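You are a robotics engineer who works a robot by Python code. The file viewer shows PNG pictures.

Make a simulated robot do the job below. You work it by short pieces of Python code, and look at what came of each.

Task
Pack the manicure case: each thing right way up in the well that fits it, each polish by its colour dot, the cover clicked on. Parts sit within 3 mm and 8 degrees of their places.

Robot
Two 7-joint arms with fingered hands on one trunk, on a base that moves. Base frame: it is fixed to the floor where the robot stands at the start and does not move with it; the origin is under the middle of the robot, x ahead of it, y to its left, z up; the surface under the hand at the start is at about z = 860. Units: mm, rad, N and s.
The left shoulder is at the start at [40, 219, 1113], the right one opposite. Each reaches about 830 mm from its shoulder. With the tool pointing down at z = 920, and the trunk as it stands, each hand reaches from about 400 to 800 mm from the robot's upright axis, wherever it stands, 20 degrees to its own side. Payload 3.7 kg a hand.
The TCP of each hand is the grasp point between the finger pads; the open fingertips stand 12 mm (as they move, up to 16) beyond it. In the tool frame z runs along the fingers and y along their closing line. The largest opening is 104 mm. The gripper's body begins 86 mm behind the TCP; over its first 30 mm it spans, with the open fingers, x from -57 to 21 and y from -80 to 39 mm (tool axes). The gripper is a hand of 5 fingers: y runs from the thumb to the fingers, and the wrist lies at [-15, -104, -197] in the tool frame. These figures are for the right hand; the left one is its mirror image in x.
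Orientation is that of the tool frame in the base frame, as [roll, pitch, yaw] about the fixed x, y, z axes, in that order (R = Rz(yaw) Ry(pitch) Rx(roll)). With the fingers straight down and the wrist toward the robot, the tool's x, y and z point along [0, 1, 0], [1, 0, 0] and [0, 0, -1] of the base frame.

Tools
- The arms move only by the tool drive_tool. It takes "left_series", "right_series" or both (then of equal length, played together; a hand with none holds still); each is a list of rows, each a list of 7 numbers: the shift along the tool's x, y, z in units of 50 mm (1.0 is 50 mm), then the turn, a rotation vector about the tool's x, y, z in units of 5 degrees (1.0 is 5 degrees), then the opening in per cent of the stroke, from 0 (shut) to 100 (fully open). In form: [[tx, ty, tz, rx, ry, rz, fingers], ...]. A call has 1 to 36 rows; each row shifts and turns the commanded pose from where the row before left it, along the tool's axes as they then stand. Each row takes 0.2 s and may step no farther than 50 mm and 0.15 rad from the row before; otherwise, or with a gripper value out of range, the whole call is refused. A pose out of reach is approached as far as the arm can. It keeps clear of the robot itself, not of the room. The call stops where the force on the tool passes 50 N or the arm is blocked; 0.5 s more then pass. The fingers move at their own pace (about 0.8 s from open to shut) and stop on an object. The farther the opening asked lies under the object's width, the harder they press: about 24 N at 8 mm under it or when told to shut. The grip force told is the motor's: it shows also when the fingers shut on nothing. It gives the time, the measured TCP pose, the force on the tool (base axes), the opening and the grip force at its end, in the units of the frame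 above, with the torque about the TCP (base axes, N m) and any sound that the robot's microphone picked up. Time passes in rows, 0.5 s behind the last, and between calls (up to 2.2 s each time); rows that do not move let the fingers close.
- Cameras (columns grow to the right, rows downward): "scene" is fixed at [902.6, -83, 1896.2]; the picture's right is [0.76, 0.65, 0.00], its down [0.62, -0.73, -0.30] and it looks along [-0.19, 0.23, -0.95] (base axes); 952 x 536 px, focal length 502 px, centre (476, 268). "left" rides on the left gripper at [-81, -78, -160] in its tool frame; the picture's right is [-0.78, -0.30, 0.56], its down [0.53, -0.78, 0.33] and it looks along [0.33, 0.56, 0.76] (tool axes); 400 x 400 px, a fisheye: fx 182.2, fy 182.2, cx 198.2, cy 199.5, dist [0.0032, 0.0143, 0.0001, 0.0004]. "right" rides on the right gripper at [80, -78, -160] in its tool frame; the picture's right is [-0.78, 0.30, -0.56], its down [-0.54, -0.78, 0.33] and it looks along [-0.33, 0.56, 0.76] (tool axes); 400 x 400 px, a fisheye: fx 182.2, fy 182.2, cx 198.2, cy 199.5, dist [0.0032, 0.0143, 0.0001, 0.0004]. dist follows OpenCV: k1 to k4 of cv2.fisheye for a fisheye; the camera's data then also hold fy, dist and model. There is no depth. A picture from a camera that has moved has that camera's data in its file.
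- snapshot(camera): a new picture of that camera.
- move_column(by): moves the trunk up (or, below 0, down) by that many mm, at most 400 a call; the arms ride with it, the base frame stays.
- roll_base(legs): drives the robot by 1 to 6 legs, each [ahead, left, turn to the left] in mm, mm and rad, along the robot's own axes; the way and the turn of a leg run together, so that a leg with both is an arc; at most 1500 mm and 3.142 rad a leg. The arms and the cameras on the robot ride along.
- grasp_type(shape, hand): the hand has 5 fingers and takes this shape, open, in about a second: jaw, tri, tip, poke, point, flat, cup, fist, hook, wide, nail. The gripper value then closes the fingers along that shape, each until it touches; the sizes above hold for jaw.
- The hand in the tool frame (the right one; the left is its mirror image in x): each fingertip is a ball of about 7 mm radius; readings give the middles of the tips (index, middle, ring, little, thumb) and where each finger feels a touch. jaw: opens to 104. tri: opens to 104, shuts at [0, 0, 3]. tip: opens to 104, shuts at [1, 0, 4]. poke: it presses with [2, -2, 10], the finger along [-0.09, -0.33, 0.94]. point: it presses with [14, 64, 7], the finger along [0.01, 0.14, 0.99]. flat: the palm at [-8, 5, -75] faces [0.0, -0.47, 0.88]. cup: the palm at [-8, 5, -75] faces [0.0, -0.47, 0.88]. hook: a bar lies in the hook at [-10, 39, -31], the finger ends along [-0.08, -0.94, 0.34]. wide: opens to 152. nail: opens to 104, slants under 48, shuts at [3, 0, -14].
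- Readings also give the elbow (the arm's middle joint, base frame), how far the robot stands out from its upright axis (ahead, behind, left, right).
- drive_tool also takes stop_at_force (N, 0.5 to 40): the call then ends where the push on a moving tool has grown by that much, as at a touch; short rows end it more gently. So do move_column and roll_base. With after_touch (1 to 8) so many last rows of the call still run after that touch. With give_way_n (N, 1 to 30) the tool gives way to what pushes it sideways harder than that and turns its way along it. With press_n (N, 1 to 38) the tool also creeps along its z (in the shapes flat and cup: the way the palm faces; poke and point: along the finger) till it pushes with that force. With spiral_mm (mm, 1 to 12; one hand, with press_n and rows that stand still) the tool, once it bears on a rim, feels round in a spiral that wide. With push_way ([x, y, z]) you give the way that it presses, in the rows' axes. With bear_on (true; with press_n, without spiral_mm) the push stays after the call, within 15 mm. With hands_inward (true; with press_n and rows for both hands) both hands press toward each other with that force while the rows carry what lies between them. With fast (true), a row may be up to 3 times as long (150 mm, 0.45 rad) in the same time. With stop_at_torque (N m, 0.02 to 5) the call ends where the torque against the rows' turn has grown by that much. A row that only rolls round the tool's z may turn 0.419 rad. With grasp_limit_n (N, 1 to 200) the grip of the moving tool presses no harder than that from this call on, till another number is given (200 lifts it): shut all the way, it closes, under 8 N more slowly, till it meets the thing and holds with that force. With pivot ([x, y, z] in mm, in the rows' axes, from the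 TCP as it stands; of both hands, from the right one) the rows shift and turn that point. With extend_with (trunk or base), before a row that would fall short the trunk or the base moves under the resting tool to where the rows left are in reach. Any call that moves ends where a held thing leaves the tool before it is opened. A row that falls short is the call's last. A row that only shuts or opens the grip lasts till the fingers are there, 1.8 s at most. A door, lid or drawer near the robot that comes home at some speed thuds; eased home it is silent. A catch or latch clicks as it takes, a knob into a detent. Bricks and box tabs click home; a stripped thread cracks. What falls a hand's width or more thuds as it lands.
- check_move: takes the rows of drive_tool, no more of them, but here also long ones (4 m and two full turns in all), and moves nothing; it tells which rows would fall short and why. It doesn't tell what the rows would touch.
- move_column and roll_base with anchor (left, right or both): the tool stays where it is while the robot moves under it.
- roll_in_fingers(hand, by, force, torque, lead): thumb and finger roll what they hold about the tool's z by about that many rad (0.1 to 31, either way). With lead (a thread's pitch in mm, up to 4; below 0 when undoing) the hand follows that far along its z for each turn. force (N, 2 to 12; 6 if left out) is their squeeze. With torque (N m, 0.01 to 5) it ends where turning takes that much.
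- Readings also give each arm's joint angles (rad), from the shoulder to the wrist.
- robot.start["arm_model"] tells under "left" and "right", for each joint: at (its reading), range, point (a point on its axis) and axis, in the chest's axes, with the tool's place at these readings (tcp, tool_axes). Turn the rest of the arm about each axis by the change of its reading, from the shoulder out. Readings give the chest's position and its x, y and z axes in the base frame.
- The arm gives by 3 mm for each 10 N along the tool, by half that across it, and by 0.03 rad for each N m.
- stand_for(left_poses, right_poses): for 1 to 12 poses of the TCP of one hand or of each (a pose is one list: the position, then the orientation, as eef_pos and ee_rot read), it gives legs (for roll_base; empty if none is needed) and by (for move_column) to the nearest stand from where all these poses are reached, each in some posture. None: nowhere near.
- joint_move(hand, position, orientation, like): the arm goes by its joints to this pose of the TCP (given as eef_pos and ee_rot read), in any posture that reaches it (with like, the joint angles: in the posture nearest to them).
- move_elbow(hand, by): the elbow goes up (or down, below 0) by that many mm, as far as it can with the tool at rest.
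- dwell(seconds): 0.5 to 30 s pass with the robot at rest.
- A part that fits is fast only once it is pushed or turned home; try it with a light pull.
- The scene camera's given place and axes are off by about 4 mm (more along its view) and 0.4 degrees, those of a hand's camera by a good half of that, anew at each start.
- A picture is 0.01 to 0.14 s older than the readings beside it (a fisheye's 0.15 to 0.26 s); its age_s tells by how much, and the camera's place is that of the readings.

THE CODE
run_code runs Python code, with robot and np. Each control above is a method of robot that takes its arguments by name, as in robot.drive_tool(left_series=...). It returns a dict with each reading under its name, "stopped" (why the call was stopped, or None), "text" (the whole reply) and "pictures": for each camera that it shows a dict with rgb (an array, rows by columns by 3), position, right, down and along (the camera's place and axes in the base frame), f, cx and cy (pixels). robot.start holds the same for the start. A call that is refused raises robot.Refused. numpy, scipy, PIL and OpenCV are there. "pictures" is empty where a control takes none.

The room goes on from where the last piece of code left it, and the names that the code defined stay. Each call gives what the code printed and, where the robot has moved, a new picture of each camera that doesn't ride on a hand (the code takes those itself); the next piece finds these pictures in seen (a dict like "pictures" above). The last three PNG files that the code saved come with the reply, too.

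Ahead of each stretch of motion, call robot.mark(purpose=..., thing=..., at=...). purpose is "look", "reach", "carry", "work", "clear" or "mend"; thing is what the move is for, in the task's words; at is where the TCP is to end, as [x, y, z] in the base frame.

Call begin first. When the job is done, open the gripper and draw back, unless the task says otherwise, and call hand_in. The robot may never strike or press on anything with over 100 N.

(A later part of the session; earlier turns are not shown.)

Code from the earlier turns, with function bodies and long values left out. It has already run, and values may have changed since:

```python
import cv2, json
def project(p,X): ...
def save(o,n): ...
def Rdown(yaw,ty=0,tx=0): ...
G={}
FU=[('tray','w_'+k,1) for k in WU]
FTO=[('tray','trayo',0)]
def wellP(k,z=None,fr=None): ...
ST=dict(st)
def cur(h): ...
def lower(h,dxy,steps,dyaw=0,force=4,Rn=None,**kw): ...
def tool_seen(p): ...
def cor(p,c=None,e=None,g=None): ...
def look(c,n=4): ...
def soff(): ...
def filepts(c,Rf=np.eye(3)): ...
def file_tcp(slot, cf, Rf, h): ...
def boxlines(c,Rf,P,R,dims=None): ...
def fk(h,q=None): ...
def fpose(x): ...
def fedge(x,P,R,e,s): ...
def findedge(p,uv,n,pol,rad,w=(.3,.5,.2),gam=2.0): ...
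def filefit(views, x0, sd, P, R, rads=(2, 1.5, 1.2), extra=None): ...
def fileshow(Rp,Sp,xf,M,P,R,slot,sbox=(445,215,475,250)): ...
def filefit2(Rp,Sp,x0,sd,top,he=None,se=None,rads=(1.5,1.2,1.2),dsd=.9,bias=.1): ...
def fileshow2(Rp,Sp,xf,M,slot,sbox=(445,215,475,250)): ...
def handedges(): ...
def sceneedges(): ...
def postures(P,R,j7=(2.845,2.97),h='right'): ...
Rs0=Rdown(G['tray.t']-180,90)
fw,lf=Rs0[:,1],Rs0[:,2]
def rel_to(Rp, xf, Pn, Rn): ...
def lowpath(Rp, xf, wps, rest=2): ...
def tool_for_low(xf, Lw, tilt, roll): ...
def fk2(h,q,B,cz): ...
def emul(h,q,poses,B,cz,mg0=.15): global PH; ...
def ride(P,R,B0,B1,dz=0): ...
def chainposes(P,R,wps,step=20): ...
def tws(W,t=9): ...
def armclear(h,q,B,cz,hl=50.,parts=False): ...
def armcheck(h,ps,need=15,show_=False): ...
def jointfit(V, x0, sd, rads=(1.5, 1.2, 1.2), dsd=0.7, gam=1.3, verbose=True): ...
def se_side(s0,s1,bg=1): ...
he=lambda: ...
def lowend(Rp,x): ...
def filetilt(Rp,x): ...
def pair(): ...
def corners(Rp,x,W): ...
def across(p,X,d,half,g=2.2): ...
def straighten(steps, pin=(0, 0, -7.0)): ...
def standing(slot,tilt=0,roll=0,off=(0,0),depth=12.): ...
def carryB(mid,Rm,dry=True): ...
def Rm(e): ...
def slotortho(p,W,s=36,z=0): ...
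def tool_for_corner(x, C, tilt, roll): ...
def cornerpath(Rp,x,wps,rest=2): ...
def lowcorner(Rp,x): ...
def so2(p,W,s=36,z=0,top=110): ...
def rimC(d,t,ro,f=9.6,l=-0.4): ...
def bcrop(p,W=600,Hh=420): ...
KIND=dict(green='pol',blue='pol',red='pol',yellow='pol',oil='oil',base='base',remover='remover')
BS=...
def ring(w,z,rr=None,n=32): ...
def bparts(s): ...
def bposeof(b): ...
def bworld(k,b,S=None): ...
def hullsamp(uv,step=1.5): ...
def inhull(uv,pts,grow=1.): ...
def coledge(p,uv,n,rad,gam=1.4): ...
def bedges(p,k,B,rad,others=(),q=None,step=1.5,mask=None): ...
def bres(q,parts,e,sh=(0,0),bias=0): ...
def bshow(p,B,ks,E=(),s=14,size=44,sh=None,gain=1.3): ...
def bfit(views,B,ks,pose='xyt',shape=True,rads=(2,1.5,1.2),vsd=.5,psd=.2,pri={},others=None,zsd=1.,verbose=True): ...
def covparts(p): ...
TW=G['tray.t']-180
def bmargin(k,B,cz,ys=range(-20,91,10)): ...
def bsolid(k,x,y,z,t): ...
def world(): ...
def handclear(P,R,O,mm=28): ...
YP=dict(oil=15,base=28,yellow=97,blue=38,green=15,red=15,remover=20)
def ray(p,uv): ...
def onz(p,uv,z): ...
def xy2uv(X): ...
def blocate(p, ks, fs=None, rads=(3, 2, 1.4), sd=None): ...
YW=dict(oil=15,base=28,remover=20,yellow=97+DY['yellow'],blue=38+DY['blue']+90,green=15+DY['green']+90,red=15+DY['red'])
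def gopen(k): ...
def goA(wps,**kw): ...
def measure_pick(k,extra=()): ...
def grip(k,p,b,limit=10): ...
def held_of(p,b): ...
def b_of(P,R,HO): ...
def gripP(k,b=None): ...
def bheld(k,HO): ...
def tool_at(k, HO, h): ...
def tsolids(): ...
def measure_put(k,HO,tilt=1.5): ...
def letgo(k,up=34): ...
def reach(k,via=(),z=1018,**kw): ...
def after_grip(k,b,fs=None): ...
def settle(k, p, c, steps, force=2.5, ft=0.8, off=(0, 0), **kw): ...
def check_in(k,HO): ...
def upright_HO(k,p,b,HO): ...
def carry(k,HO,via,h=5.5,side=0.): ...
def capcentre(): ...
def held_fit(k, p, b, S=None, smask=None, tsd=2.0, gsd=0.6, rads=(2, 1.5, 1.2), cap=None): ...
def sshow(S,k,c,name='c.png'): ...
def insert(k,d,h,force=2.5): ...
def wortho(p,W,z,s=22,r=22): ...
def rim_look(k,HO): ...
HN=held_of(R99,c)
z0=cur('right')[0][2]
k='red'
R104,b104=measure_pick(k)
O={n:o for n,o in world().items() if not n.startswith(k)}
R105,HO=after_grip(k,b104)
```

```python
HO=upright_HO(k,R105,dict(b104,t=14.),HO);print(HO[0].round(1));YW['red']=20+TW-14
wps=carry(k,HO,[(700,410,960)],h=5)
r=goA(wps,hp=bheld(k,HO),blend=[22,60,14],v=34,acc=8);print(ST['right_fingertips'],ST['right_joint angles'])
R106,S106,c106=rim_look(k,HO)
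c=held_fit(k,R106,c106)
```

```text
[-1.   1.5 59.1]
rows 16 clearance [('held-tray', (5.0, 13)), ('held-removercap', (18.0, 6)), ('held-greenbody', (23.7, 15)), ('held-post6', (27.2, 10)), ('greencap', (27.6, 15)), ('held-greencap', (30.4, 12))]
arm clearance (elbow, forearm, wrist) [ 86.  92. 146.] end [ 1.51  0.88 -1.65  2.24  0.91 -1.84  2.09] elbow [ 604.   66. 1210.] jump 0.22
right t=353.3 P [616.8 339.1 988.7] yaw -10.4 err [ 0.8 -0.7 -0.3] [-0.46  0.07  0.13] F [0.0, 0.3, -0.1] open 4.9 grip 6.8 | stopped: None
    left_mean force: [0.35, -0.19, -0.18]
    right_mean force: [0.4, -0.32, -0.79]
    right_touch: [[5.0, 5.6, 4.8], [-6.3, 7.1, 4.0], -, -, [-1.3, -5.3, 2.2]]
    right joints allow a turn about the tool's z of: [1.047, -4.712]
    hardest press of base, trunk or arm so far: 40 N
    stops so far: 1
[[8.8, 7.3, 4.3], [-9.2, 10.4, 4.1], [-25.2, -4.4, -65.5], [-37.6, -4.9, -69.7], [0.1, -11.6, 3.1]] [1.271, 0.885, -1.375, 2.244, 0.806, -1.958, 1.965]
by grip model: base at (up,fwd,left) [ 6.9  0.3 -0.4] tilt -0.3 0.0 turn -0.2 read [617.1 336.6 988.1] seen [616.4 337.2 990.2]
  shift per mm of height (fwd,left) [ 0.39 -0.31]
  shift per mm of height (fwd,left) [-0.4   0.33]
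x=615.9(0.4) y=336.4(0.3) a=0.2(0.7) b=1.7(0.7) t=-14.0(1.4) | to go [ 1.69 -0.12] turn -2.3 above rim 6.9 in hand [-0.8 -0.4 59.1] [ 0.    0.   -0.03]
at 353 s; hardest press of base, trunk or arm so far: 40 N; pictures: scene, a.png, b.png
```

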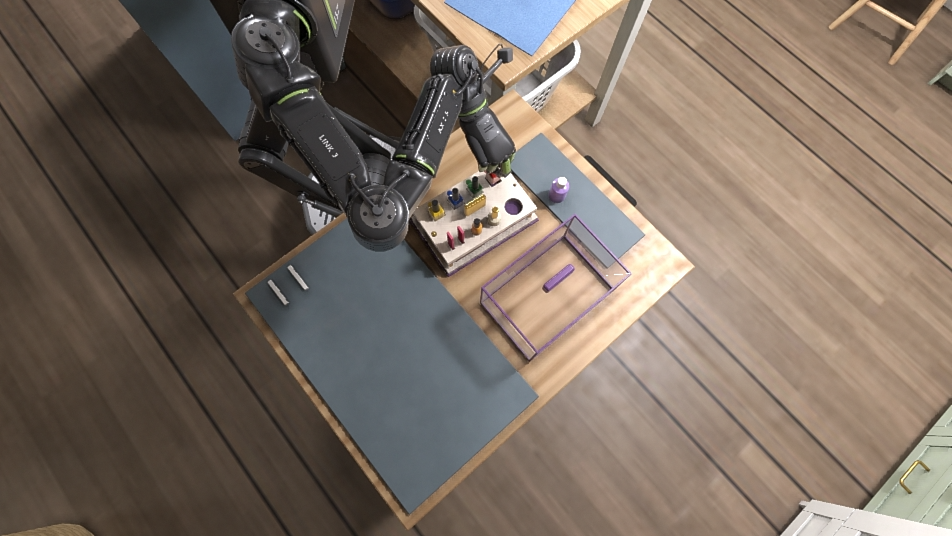

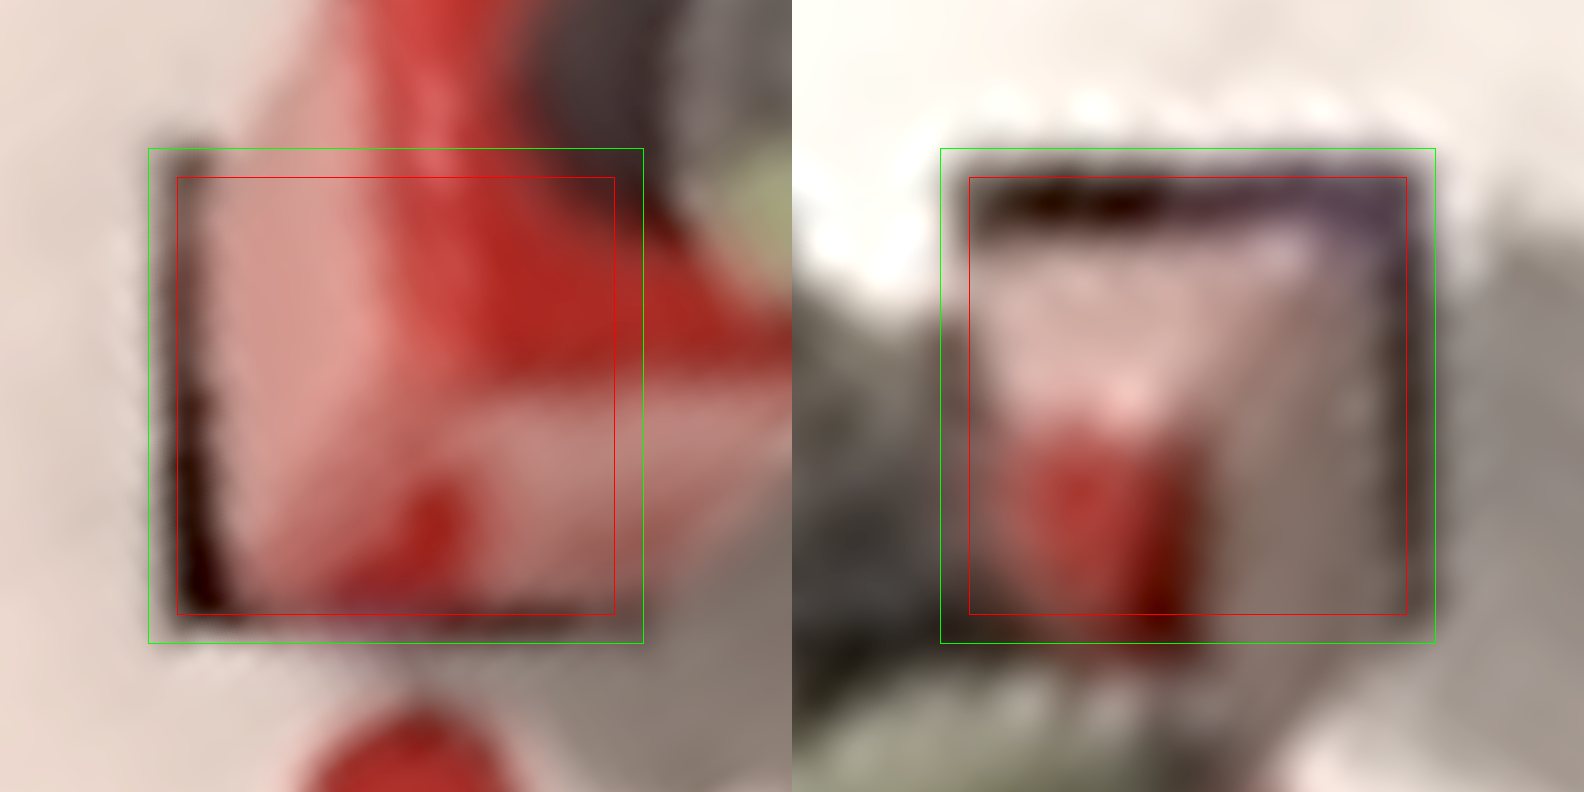

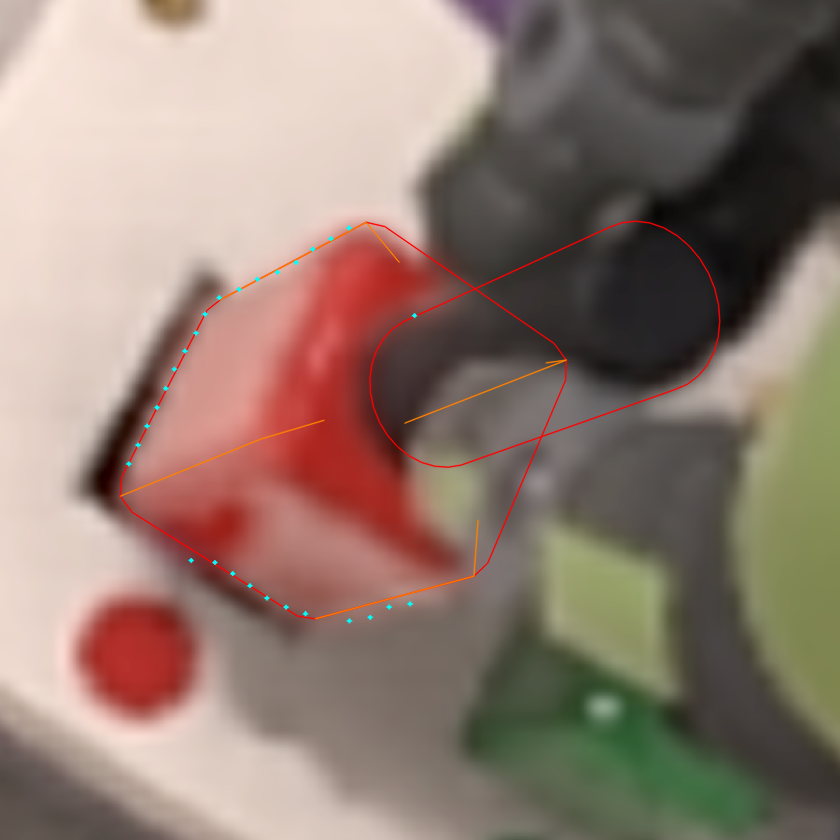

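```python
X=wellP(k)+Rs0@[6.9,-1.35,-0.1];c=dict(x=X[0],y=X[1],z=X[2],a=0.,b=0.8,t=TW+2.8);HN=held_of(R106,c)
r=settle(k,R106,c,[1.2,1.3,0.2])
R107,S107,c107=rim_look(k,HN)
```

```text
right t=354.6 P [617.5 338.1 987.3] yaw -13.0 err [ 0.  -0.7  1.3] [-0.09  0.07  0.17] F [0.0, -0.3, -0.5] open 5.6 grip 6.9 | stopped: None
    right_touch: [[4.0, 4.4, 4.4], [-5.6, 7.4, 4.0], -, -, [0.1, -5.5, 2.6]]
    right joints allow a turn about the tool's z of: [0.873, -4.887]
    hardest press of base, trunk or arm so far: 40 N
    stops so far: 1
went down 1.4
by grip model: base at (up,fwd,left) [ 3.9 -0.9 -0. ] tilt -0.1 0.1 turn -0.2 read [617.8 335.6 986.7] seen [616.2 337.3 987.2]
  shift per mm of height (fwd,left) [ 0.4  -0.33]
  shift per mm of height (fwd,left) [-0.4   0.33]
at 355 s; hardest press of base, trunk or arm so far: 40 N; pictures: scene, a.png
```

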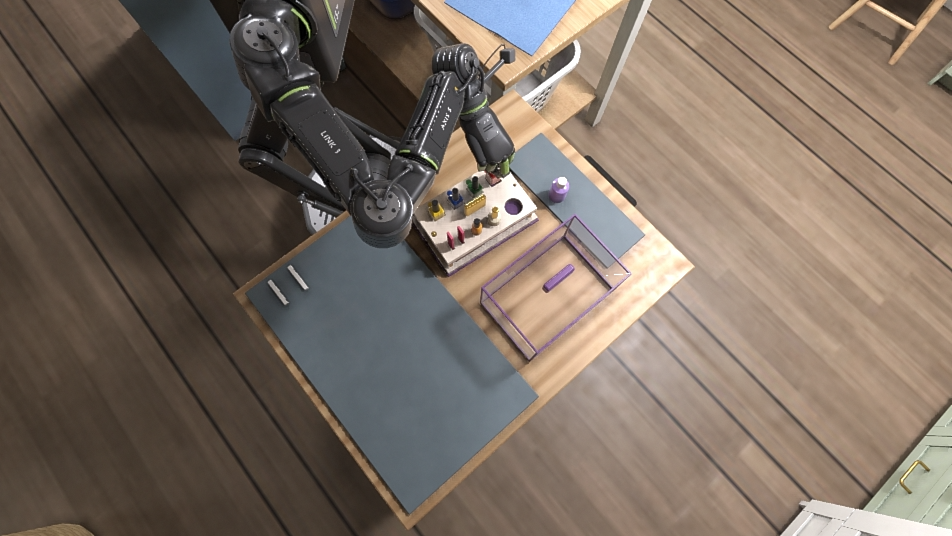

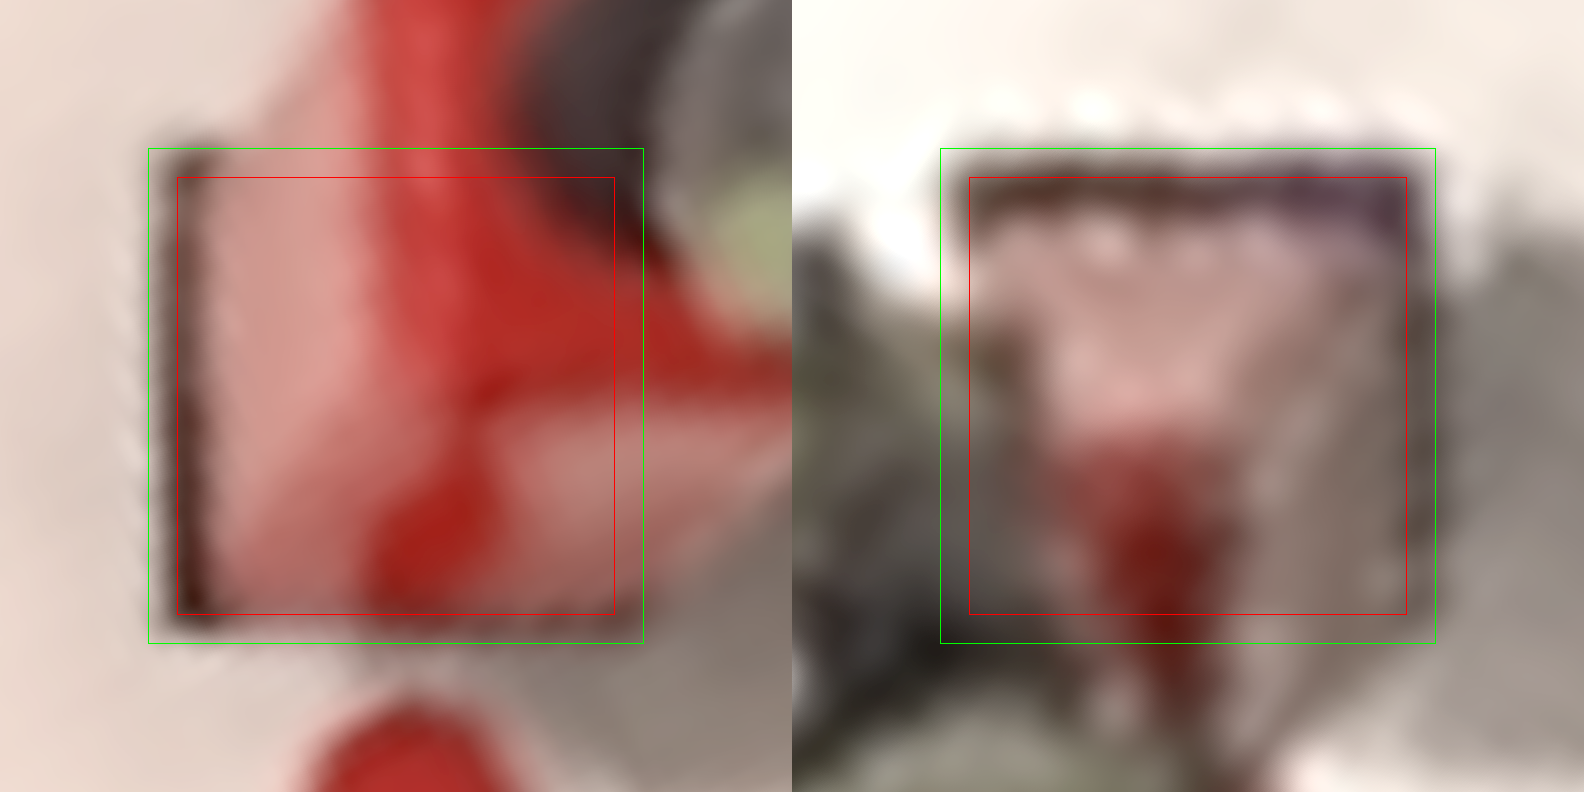

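```python
r=insert(k,(1.0*fw+0.5*lf)[:2],2.6)
R108,c108=check_in(k,HN)
```

```text
right t=356.7 P [617.6 339.3 972. ] yaw -13.0 err [-1.   1.   1.1] [-0.06  0.01  0.  ] F [0.2, 0.2, -1.0] open 5.9 grip 6.9 | stopped: None
    right_touch: [[3.8, 5.9, 4.4], [-6.3, 7.9, 4.2], -, -, [-0.8, -4.9, 3.2]]
    right joints allow a turn about the tool's z of: [0.873, -4.887]
    hardest press of base, trunk or arm so far: 40 N
    stops so far: 1
went down 15.3 of 14.6
by grip model: to go [-0.82 -0.27] above rim -10.9 tilt -0.1 0.1 turn -0.1 read [617.9 336.8 971.4] seen [617.9 337.3 972.5]
at 357 s; hardest press of base, trunk or arm so far: 40 N; pictures: scene, a.png
```

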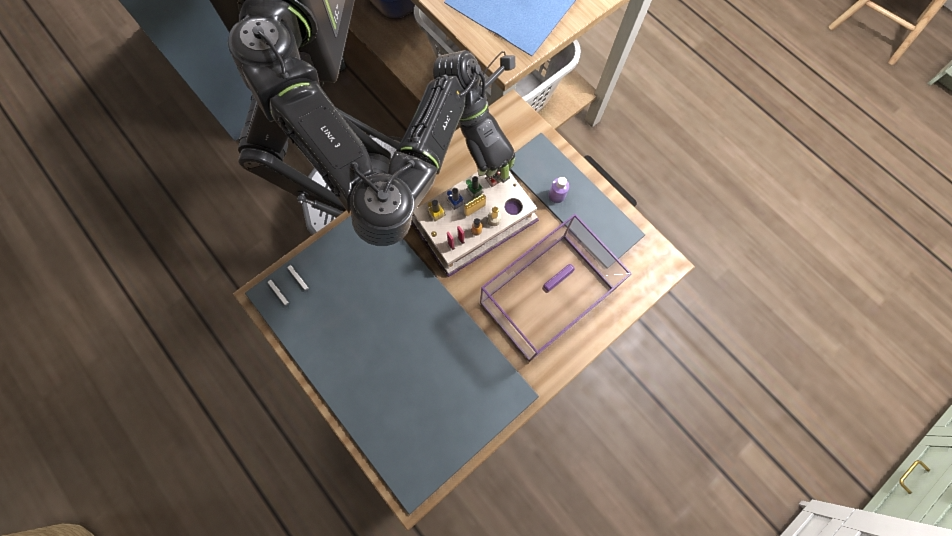

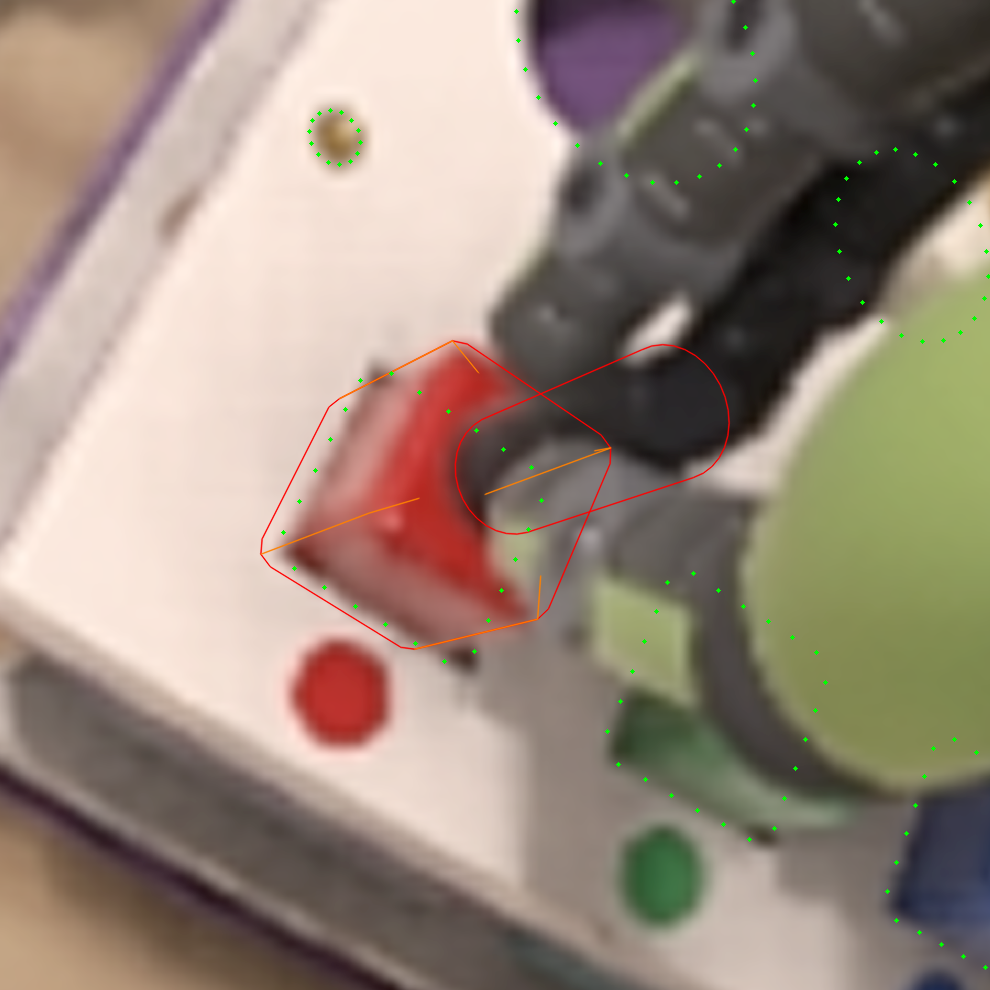

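```python
z0=cur('right')[0][2]
r=lower('right',[0,0],[0.9,0.8,0.6],force=2.0);print('went down %.1f'%(z0-cur('right')[0][2]))
letgo('red',up=34)
k='remover';YP['remover']=10;YW['remover']=5
r=reach(k,z=1012)
R109,b109=measure_pick(k,FU+FTO)
O={n:o for n,o in world().items() if not n.startswith(k)};print(handclear(gripP(k),Rdown(YP[k]),O,36),ST['right_joint angles'])
```

```text
right t=357.9 P [617.2 339.3 971.8] yaw -13.0 err [-0.4  0.   2.1] [ 0.06 -0.01 -0.  ] F [-1.1, 1.9, 1.2] open 6.0 grip 6.6 | stopped: stopped in row 3 (right hand): the force on the tool changed by as much as was asked; the commanded pose now lies on the row's line, as far along as the tool got
    right_touch: [[4.5, 5.0, 3.9], [-5.0, 7.2, 4.0], -, -, [-1.3, -4.8, 3.3]]
    right joints allow a turn about the tool's z of: [0.873, -4.887]
    hardest press of base, trunk or arm so far: 40 N
    stops so far: 1
    stopped in row 3 (right hand): the force on the tool changed by as much as was asked; the commanded pose now lies on the row's line, as far along as the tool got
went down 0.2
right t=359.9 P [ 619.6  338.2 1005.1] yaw -13.0 err [ 2.4 -1.1 -0.7] [-0.03 -0.11  0.  ] F [-0.9, 0.9, -0.6] open 24.9 grip 0.0 | stopped: None
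    right joints allow a turn about the tool's z of: [0.873, -4.887]
    hardest press of base, trunk or arm so far: 40 N
    stops so far: 1
rows 10 clearance [('redcap', (16.8, 1)), ('removercap', (18.0, 7)), ('removerbody', (30.7, 9)), ('greencap', (40.2, 0)), ('cover', (46.3, 7)), ('redbody', (47.7, 1))]
arm clearance (elbow, forearm, wrist) [182. 146. 135.] end [ 1.5   0.76 -1.69  1.71  0.84 -1.33  1.51] elbow [ 610.  103. 1209.] jump 0.15
right t=362.0 P [734.1 425.2 964.8] yaw 9.8 err [-1.6  0.6  1.2] [ 0.24 -0.05 -0.25] F [0.7, 0.1, 0.1] open 34.8 grip 0.1 | stopped: None
    left_mean force: [-0.05, -0.26, -0.21]
    right_mean force: [0.37, -0.07, -0.07]
    right joints allow a turn about the tool's z of: [2.094, -2.618]
    hardest press of base, trunk or arm so far: 40 N
    stops so far: 1
e [ 1.4 -0.2  0.9 -1.5 -0.4 -2.2] tool [733.1 423.5 964.5] read [734.4 422.7 964.2] bottle moved [-0.1  0.4] to go [  2.7  -1.1 -29.4]
(39, 'cover') [1.494, 0.775, -1.667, 1.726, 0.836, -1.346, 1.511]
at 362 s; hardest press of base, trunk or arm so far: 40 N; pictures: scene, a.png
```

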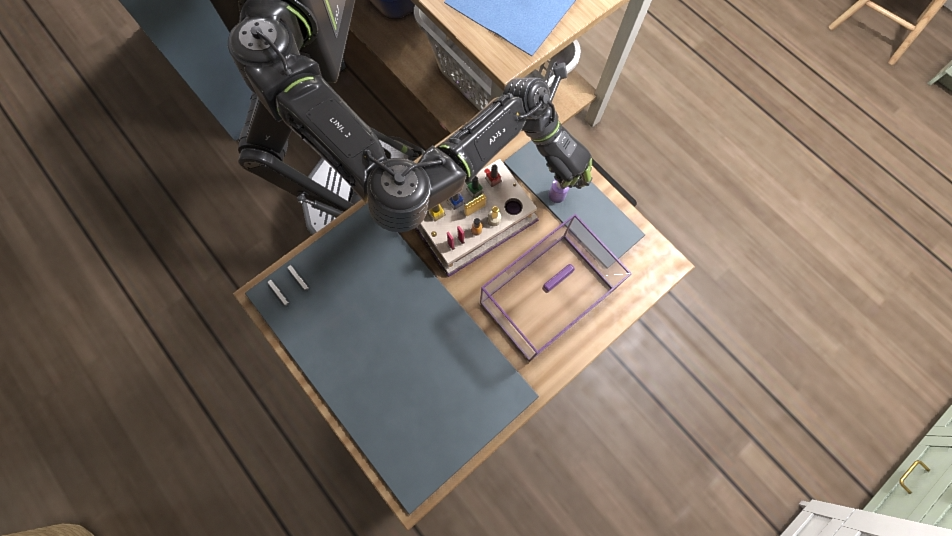

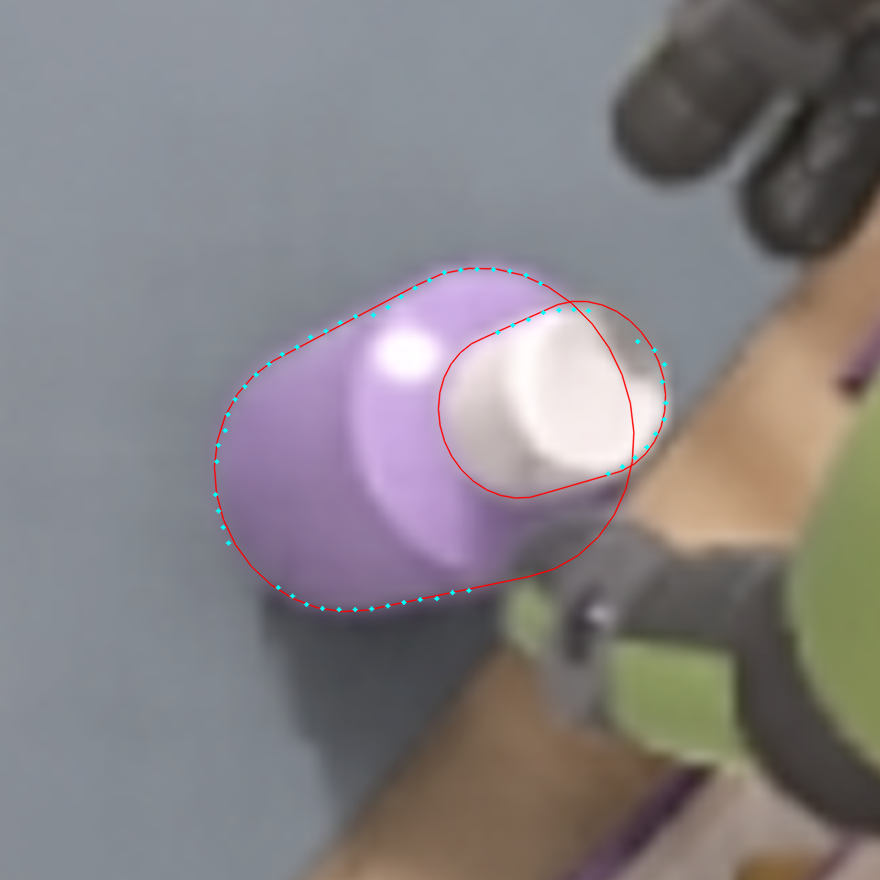

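```python
r=grip(k,R109,b109,limit=10)
R110,HO=after_grip(k,b109,FU+FTO)
```

```text
right t=364.7 P [737.7 422.8 933.4] yaw 10.1 err [ 0.9 -1.3 -2.3] [ 0.12 -0.2   0.08] F [0.2, 0.4, 0.6] open 12.9 grip 5.1 | stopped: None
    left_mean force: [-0.28, 0.11, -0.18]
    right_mean force: [-0.07, -0.32, 0.2]
    right_touch: [[4.9, 7.4, 3.8], [-6.0, 8.8, 3.6], -, -, [-1.8, -9.6, 3.2]]
    right joints allow a turn about the tool's z of: [1.92, -2.443]
    hardest press of base, trunk or arm so far: 40 N
    stops so far: 1
   tips [[9.4, 12.8, 3.6], [-8.0, 14.1, 3.9], [-25.4, -6.7, -56.1], [-35.9, -8.6, -61.6], [0.0, -16.8, 2.9]]
remover x=736.0(0.3) y=422.2(0.3) a=-0.0(0.4) b=0.5(0.5) z=869.9
bias [0.07 0.  ] view shifts [[0.0, -0.0]] pts 48 median 0.23
tool [736.8 423.  935.4] read [738.  420.3 932.8] in hand: bottom [-0.8 -1.1 65.5] top [-0.6 -0.2 -4.6] touch [[4.9, 7.4, 3.8], [-6.0, 8.8, 3.6], None, None, [-1.8, -9.6, 3.2]]
at 365 s; hardest press of base, trunk or arm so far: 40 N; pictures: scene, a.png
```

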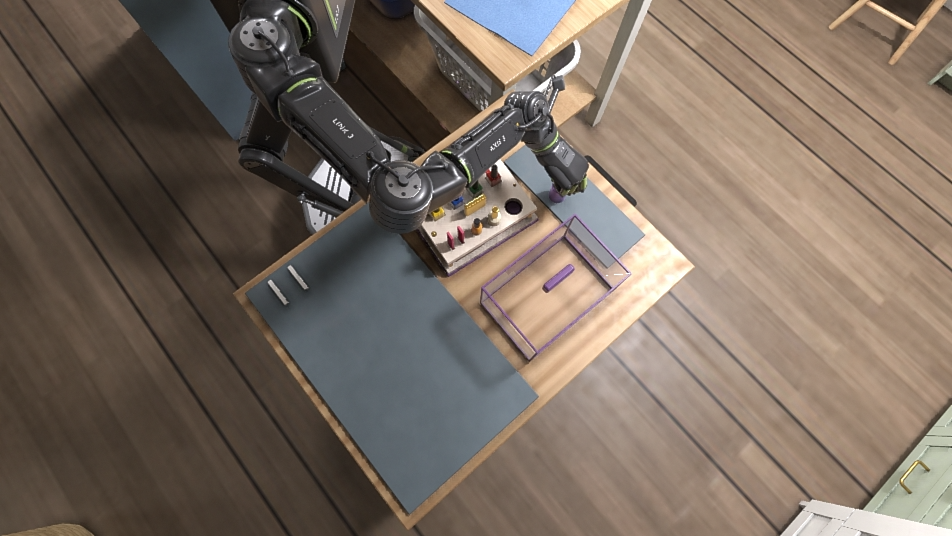

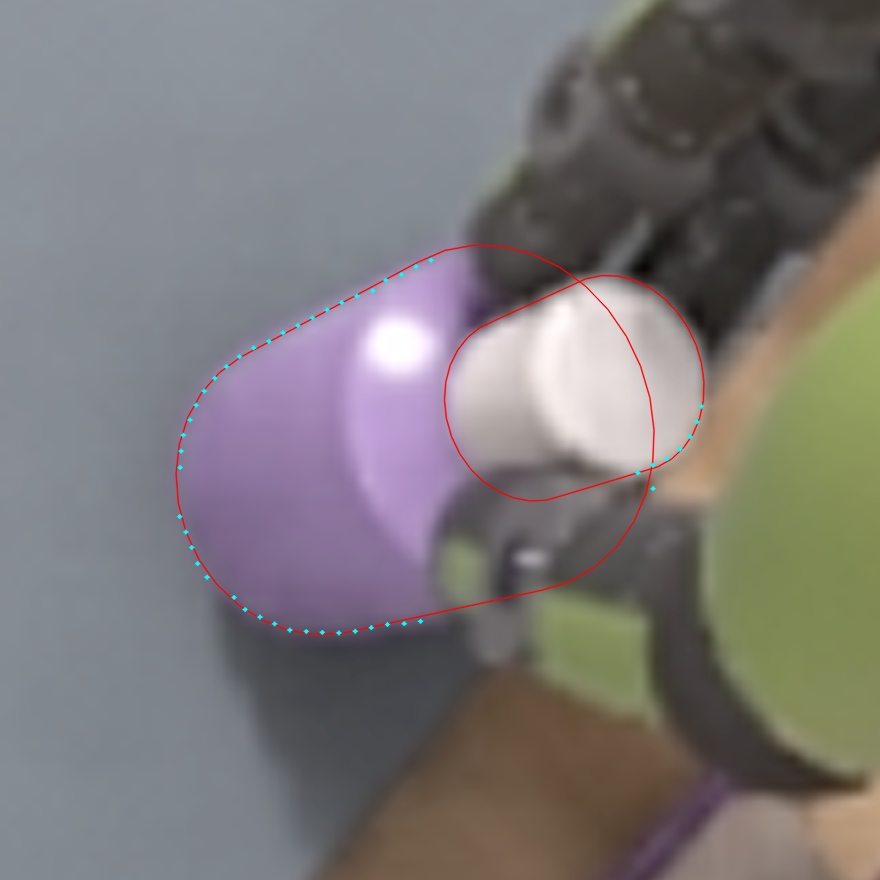

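```python
wps=carry(k,HO,[(712,366,952)],h=5.5)
r=goA(wps,hp=bheld(k,HO),blend=[22,30,14],v=30,acc=7);print(ST['right_fingertips'],ST['right_joint angles'])
R111,c111,HN=measure_put(k,HO)
def rortho(p,W,rw,rb,s=14,r=28):
    f=np.linspace(r,-r,2*r*s);F,L=np.meshgrid(f,f,indexing='ij');X=W+F[...,None]*fw+L[...,None]*lf;uv=project(cor(p),X).astype(np.float32)
    o=cv2.remap(p['rgb'],uv[...,0],uv[...,1],cv2.INTER_CUBIC);o=np.ascontiguousarray((255*(o/255.)**.9).astype(np.uint8));cv2.circle(o,(r*s,r*s),int(rw*s),(0,255,0),1);return o
def round_show(k,p,S,c,name='b.png'):
    W=wellP(k);ims=[]
    for q in(p,S):
        o=rortho(q,W,G['w_'+k+'.w']/2,0);d=(cor(q)['position']-W)@Rs0;x=(bposeof(c)[0]-W)@Rs0;a=x[1:]-d[1:]/d[0]*x[0];cv2.circle(o,(int((28-a[1])*14),int((28-a[0])*14)),int(BS[KIND[k]]['w']/2*14*(1+x[0]/d[0])),(255,0,0),1);ims.append(o)
    print('base at (up,fwd,left)',x.round(2));save(np.hstack(ims),name)
S111=look('scene',8);round_show(k,R111,S111,c111)
```

```text
rows 13 clearance [('held-tray', (5.5, 10)), ('held-basebody', (19.6, 10)), ('held-basecap', (26.8, 12)), ('held-post3', (27.9, 10)), ('held-post6', (29.1, 10)), ('held-padsP', (34.6, 12))]
arm clearance (elbow, forearm, wrist) [169. 121. 110.] end [ 1.54  1.1  -1.66  2.13  0.84 -1.48  1.6 ] elbow [5.82e+02 1.00e+00 1.22e+03] jump 0.11
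right t=368.0 P [689.9 319.7 998.3] yaw 4.9 err [-0.5  1.5  2.5] [-0.08  0.26 -0.12] F [0.0, 1.0, -0.6] open 12.4 grip 7.2 | stopped: None
    left_mean force: [0.2, 0.18, -0.11]
    right_mean force: [-0.21, 0.09, -0.73]
    right_touch: [[5.9, 7.0, 4.4], [-5.7, 9.0, 4.2], -, -, [-0.5, -10.7, 3.2]]
    right joints allow a turn about the tool's z of: [1.571, -4.189]
    hardest press of base, trunk or arm so far: 40 N
    stops so far: 1
[[9.3, 10.8, 3.3], [-9.2, 12.6, 3.9], [-25.2, -4.2, -65.9], [-37.1, -5.6, -71.3], [0.1, -15.5, 2.5]] [1.522, 1.101, -1.632, 2.122, 0.84, -1.484, 1.595]
remover x=687.0(0.2) y=318.1(0.3) a=1.5(0.4) b=1.9(0.6) z=932.8
bias [0.29 0.  ] view shifts [[-0.0, 0.0]] pts 45 median 0.44
e [-0.3  1.6  0.6 -0.5  0.1 -2.7] tool [688.9 317.5 998.2] read [690.2 317.2 997.7] | grip model: bottom [688.4 316.7] t -5.5 | in hand now [ 0.6 -2.4 65.5] top [-1.3  0.3 -4.5]
to go [ 3.52 -3.12] turn 0.0 above rim 8.5 touch [[5.9, 7.0, 4.4], [-5.7, 9.0, 4.2], None, None, [-0.5, -10.7, 3.2]]
base at (up,fwd,left) [ 8.5  -4.25  2.  ]
at 368 s; hardest press of base, trunk or arm so far: 40 N; pictures: scene, a.png, b.png
```

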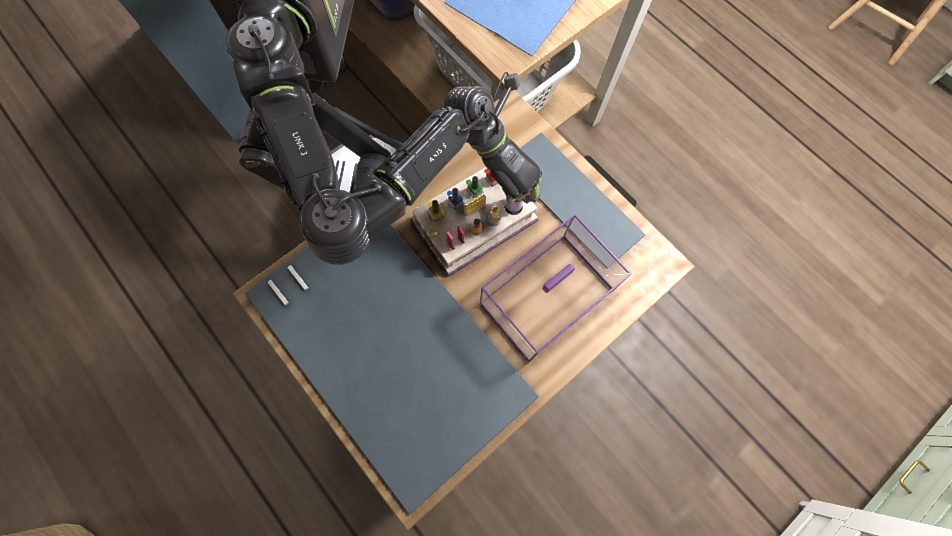

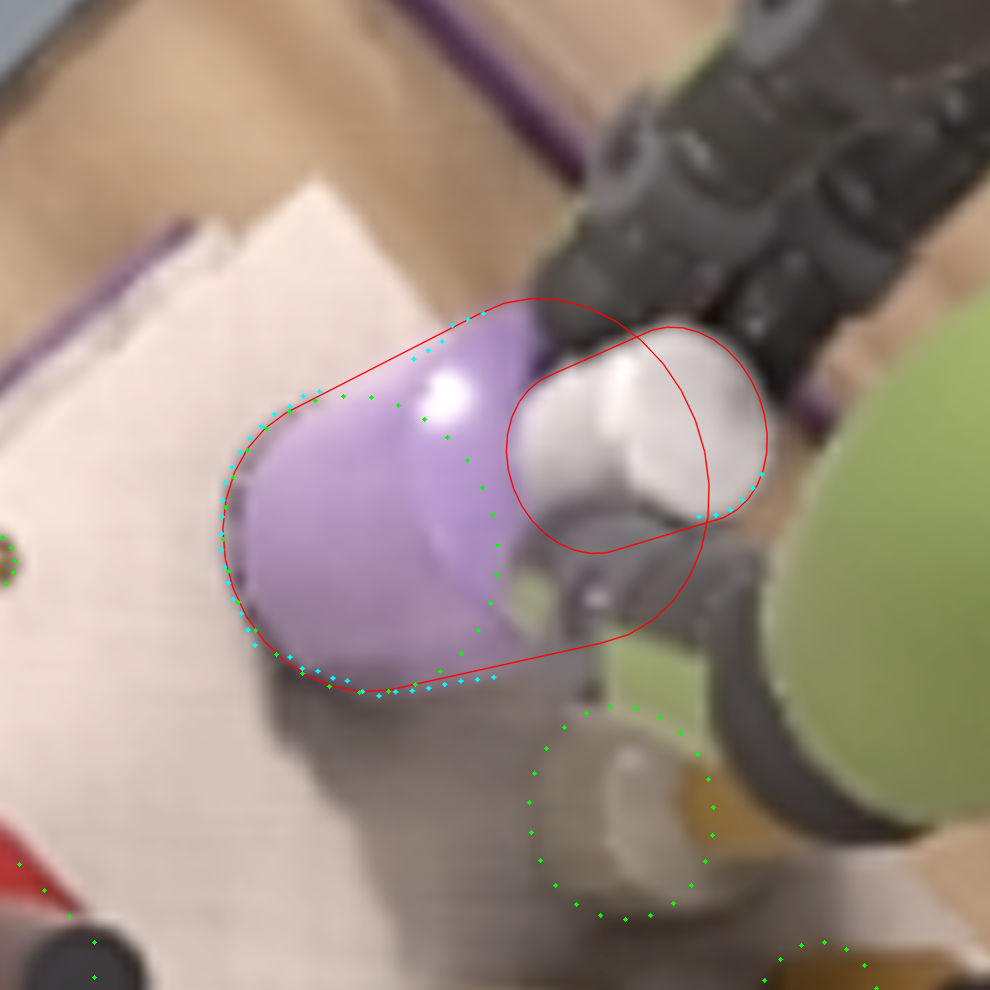

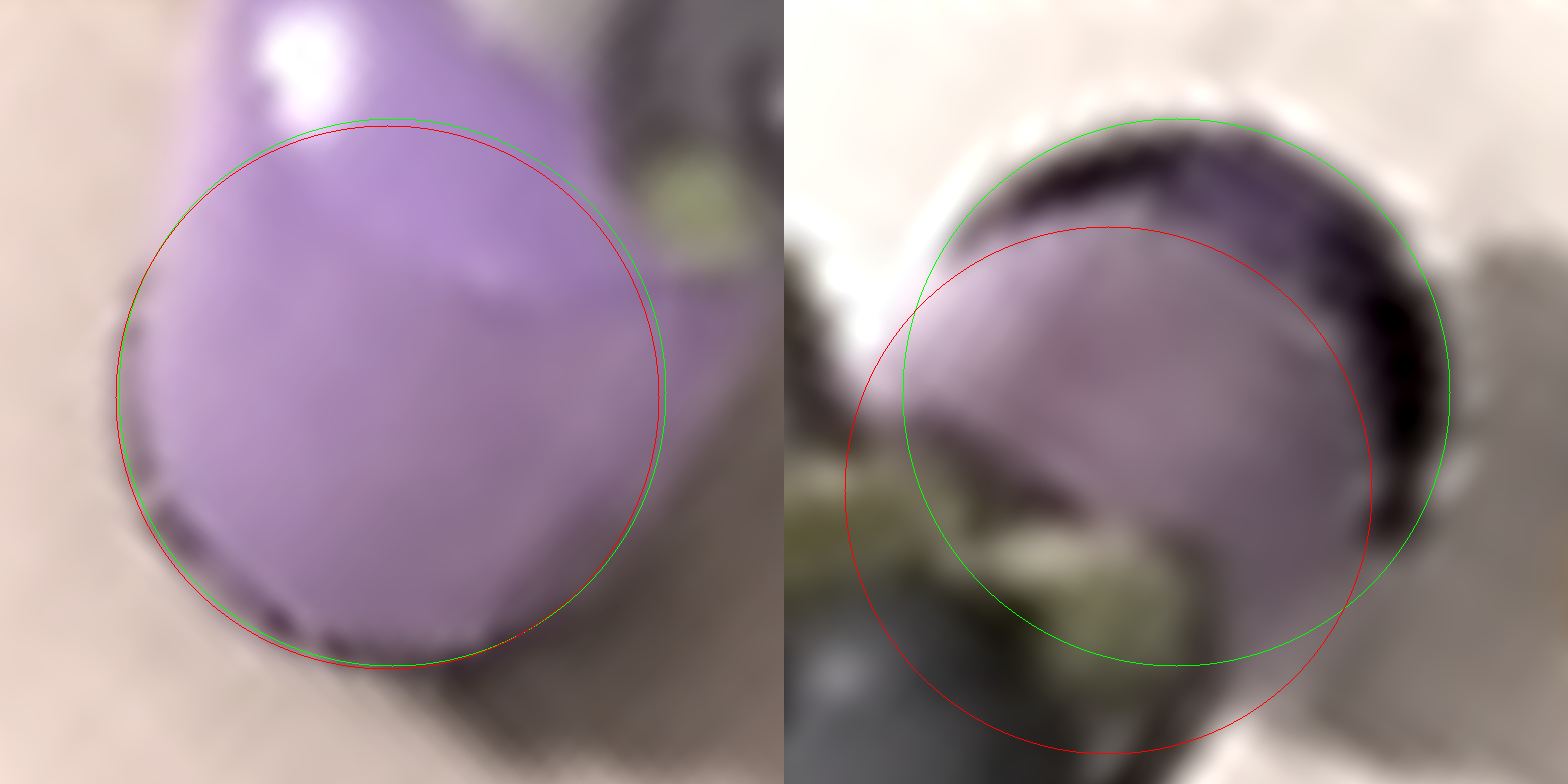

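```python
P,R=tool_seen(R111);c=b_of(P,R,HO);HN=HO
r=settle(k,R111,c,[2.0,2.2,0.3])
R112,c112=check_in(k,HN);S112=look('scene',8);round_show(k,R112,S112,c112)
```

```text
right t=369.0 P [692.3 318.4 992.7] yaw 4.9 err [ 0.5  0.6 -1.1] [-0.08  0.2  -0.  ] F [-0.7, 0.4, -0.5] open 12.4 grip 6.9 | stopped: None
    right_touch: [[6.4, 7.3, 3.3], [-6.2, 8.9, 3.8], -, -, [-1.2, -10.1, 2.8]]
    right joints allow a turn about the tool's z of: [1.92, -4.189]
    hardest press of base, trunk or arm so far: 40 N
    stops so far: 1
went down 5.6
by grip model: to go [-0.33 -1.06] above rim 3.6 tilt -0.0 0.2 turn -10.9 read [692.6 315.9 992.1] seen [691.3 316.8 993.3]
base at (up,fwd,left) [3.57 0.02 1.11]
at 369 s; hardest press of base, trunk or arm so far: 40 N; pictures: scene, a.png, b.png
```

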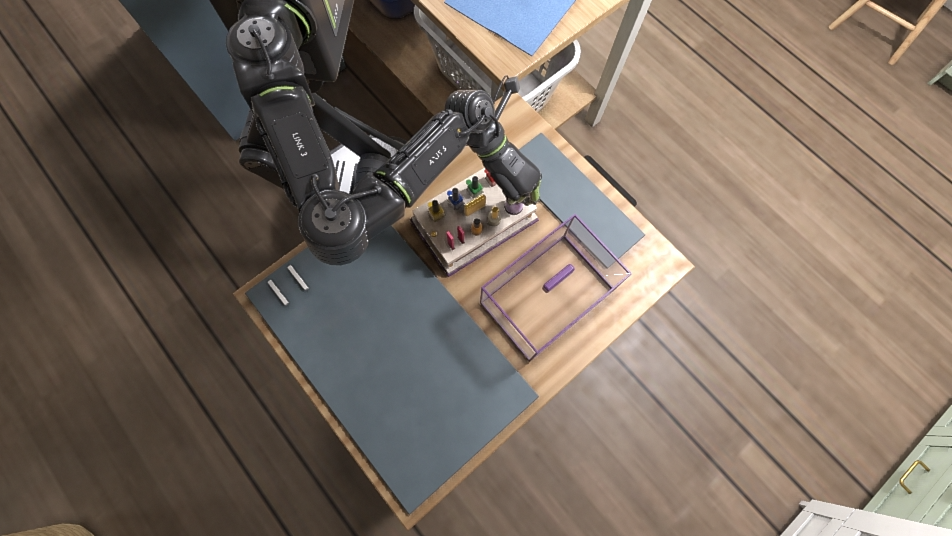

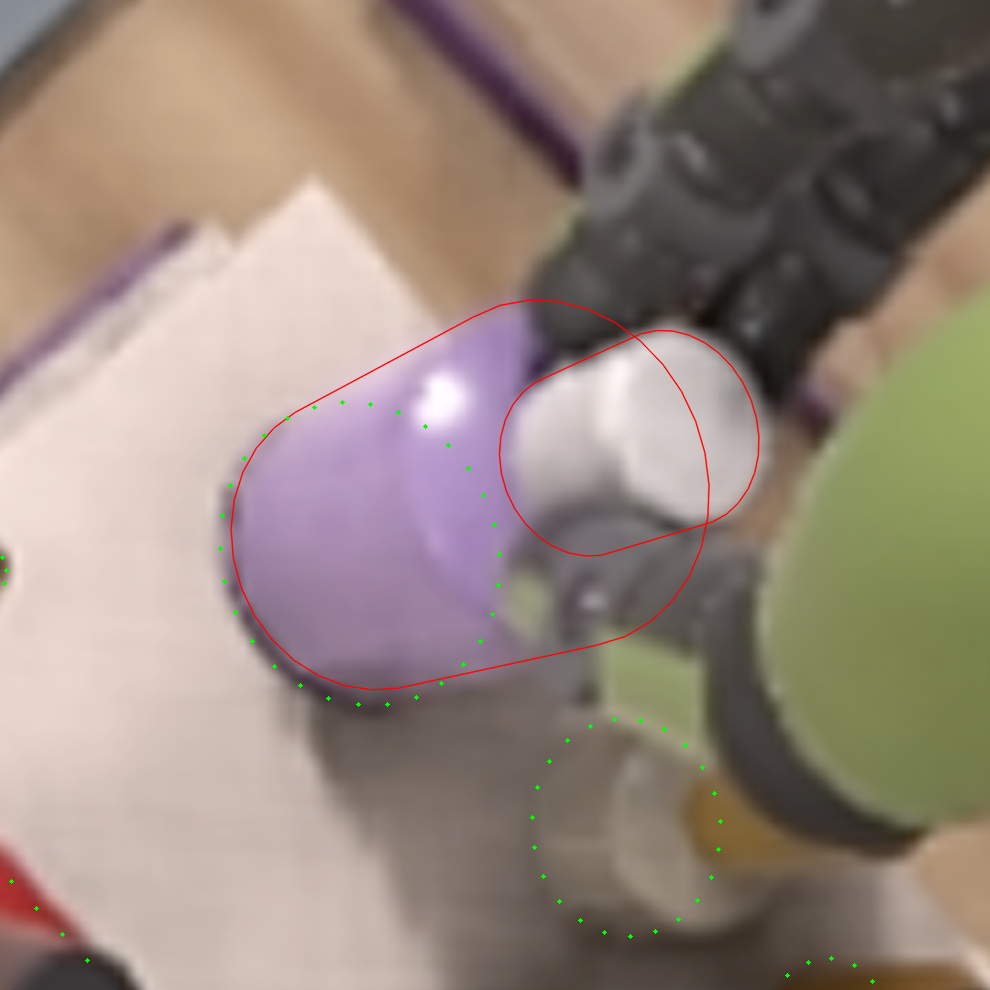

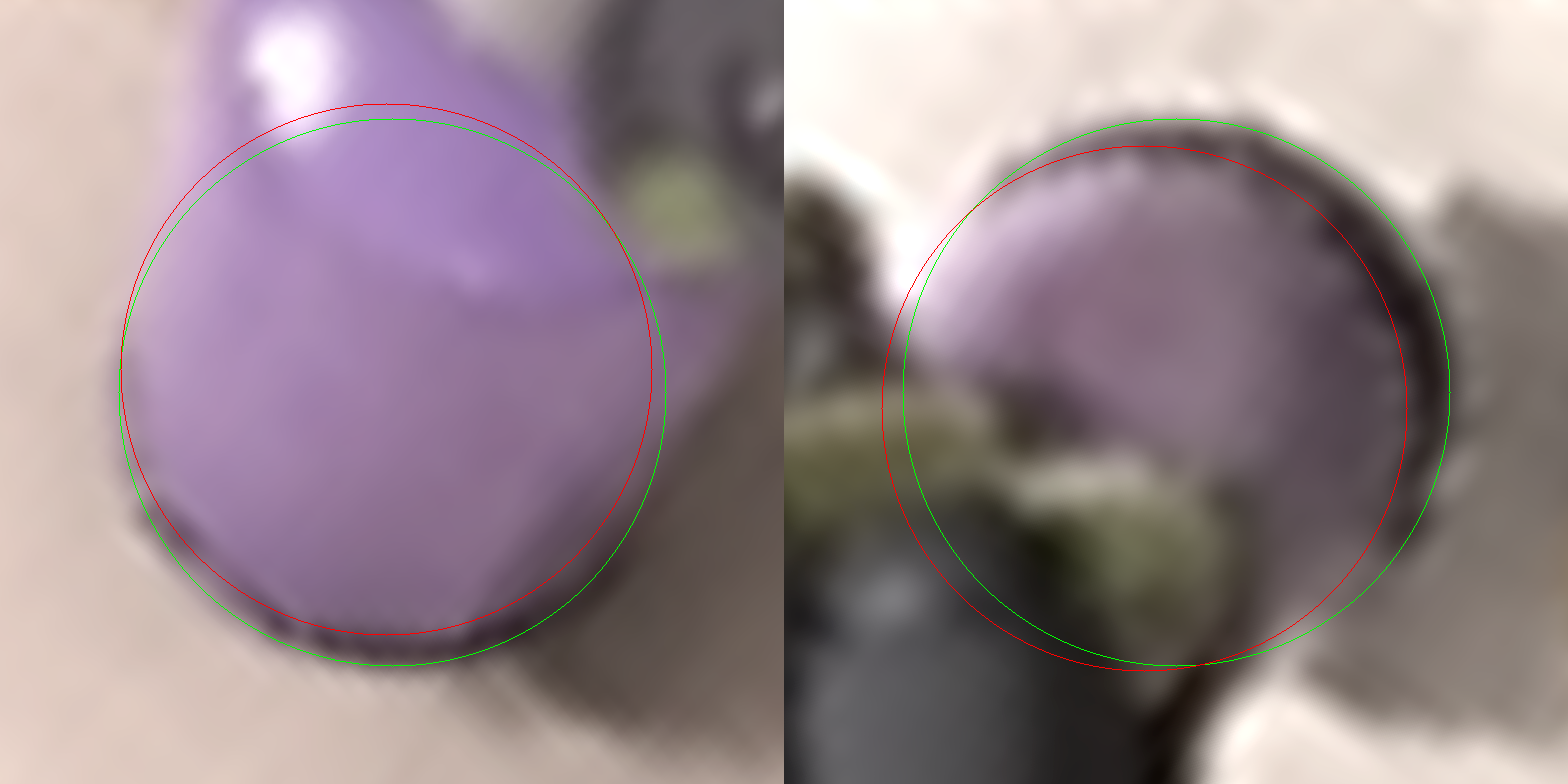

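```python
r=insert(k,(0.1*fw-1.2*lf)[:2],3.2)
R113,c113=check_in(k,HN)
```

```text
right t=371.2 P [692.6 317.3 976.7] yaw 4.9 err [0.5 0.1 1. ] [0. 0. 0.] F [-0.2, -0.5, 0.3] open 12.0 grip 7.2 | stopped: None
    right_touch: [[5.9, 6.9, 3.6], [-6.3, 7.4, 3.7], -, -, [-1.2, -10.0, 3.3]]
    right joints allow a turn about the tool's z of: [1.571, -4.189]
    hardest press of base, trunk or arm so far: 40 N
    stops so far: 1
went down 16.0 of 15.2
by grip model: to go [-0.29 -0.02] above rim -12.5 tilt -0.0 0.2 turn -10.8 read [692.9 314.8 976.1] seen [691.2 315.7 977.2]
at 371 s; hardest press of base, trunk or arm so far: 40 N; pictures: scene, a.png
```

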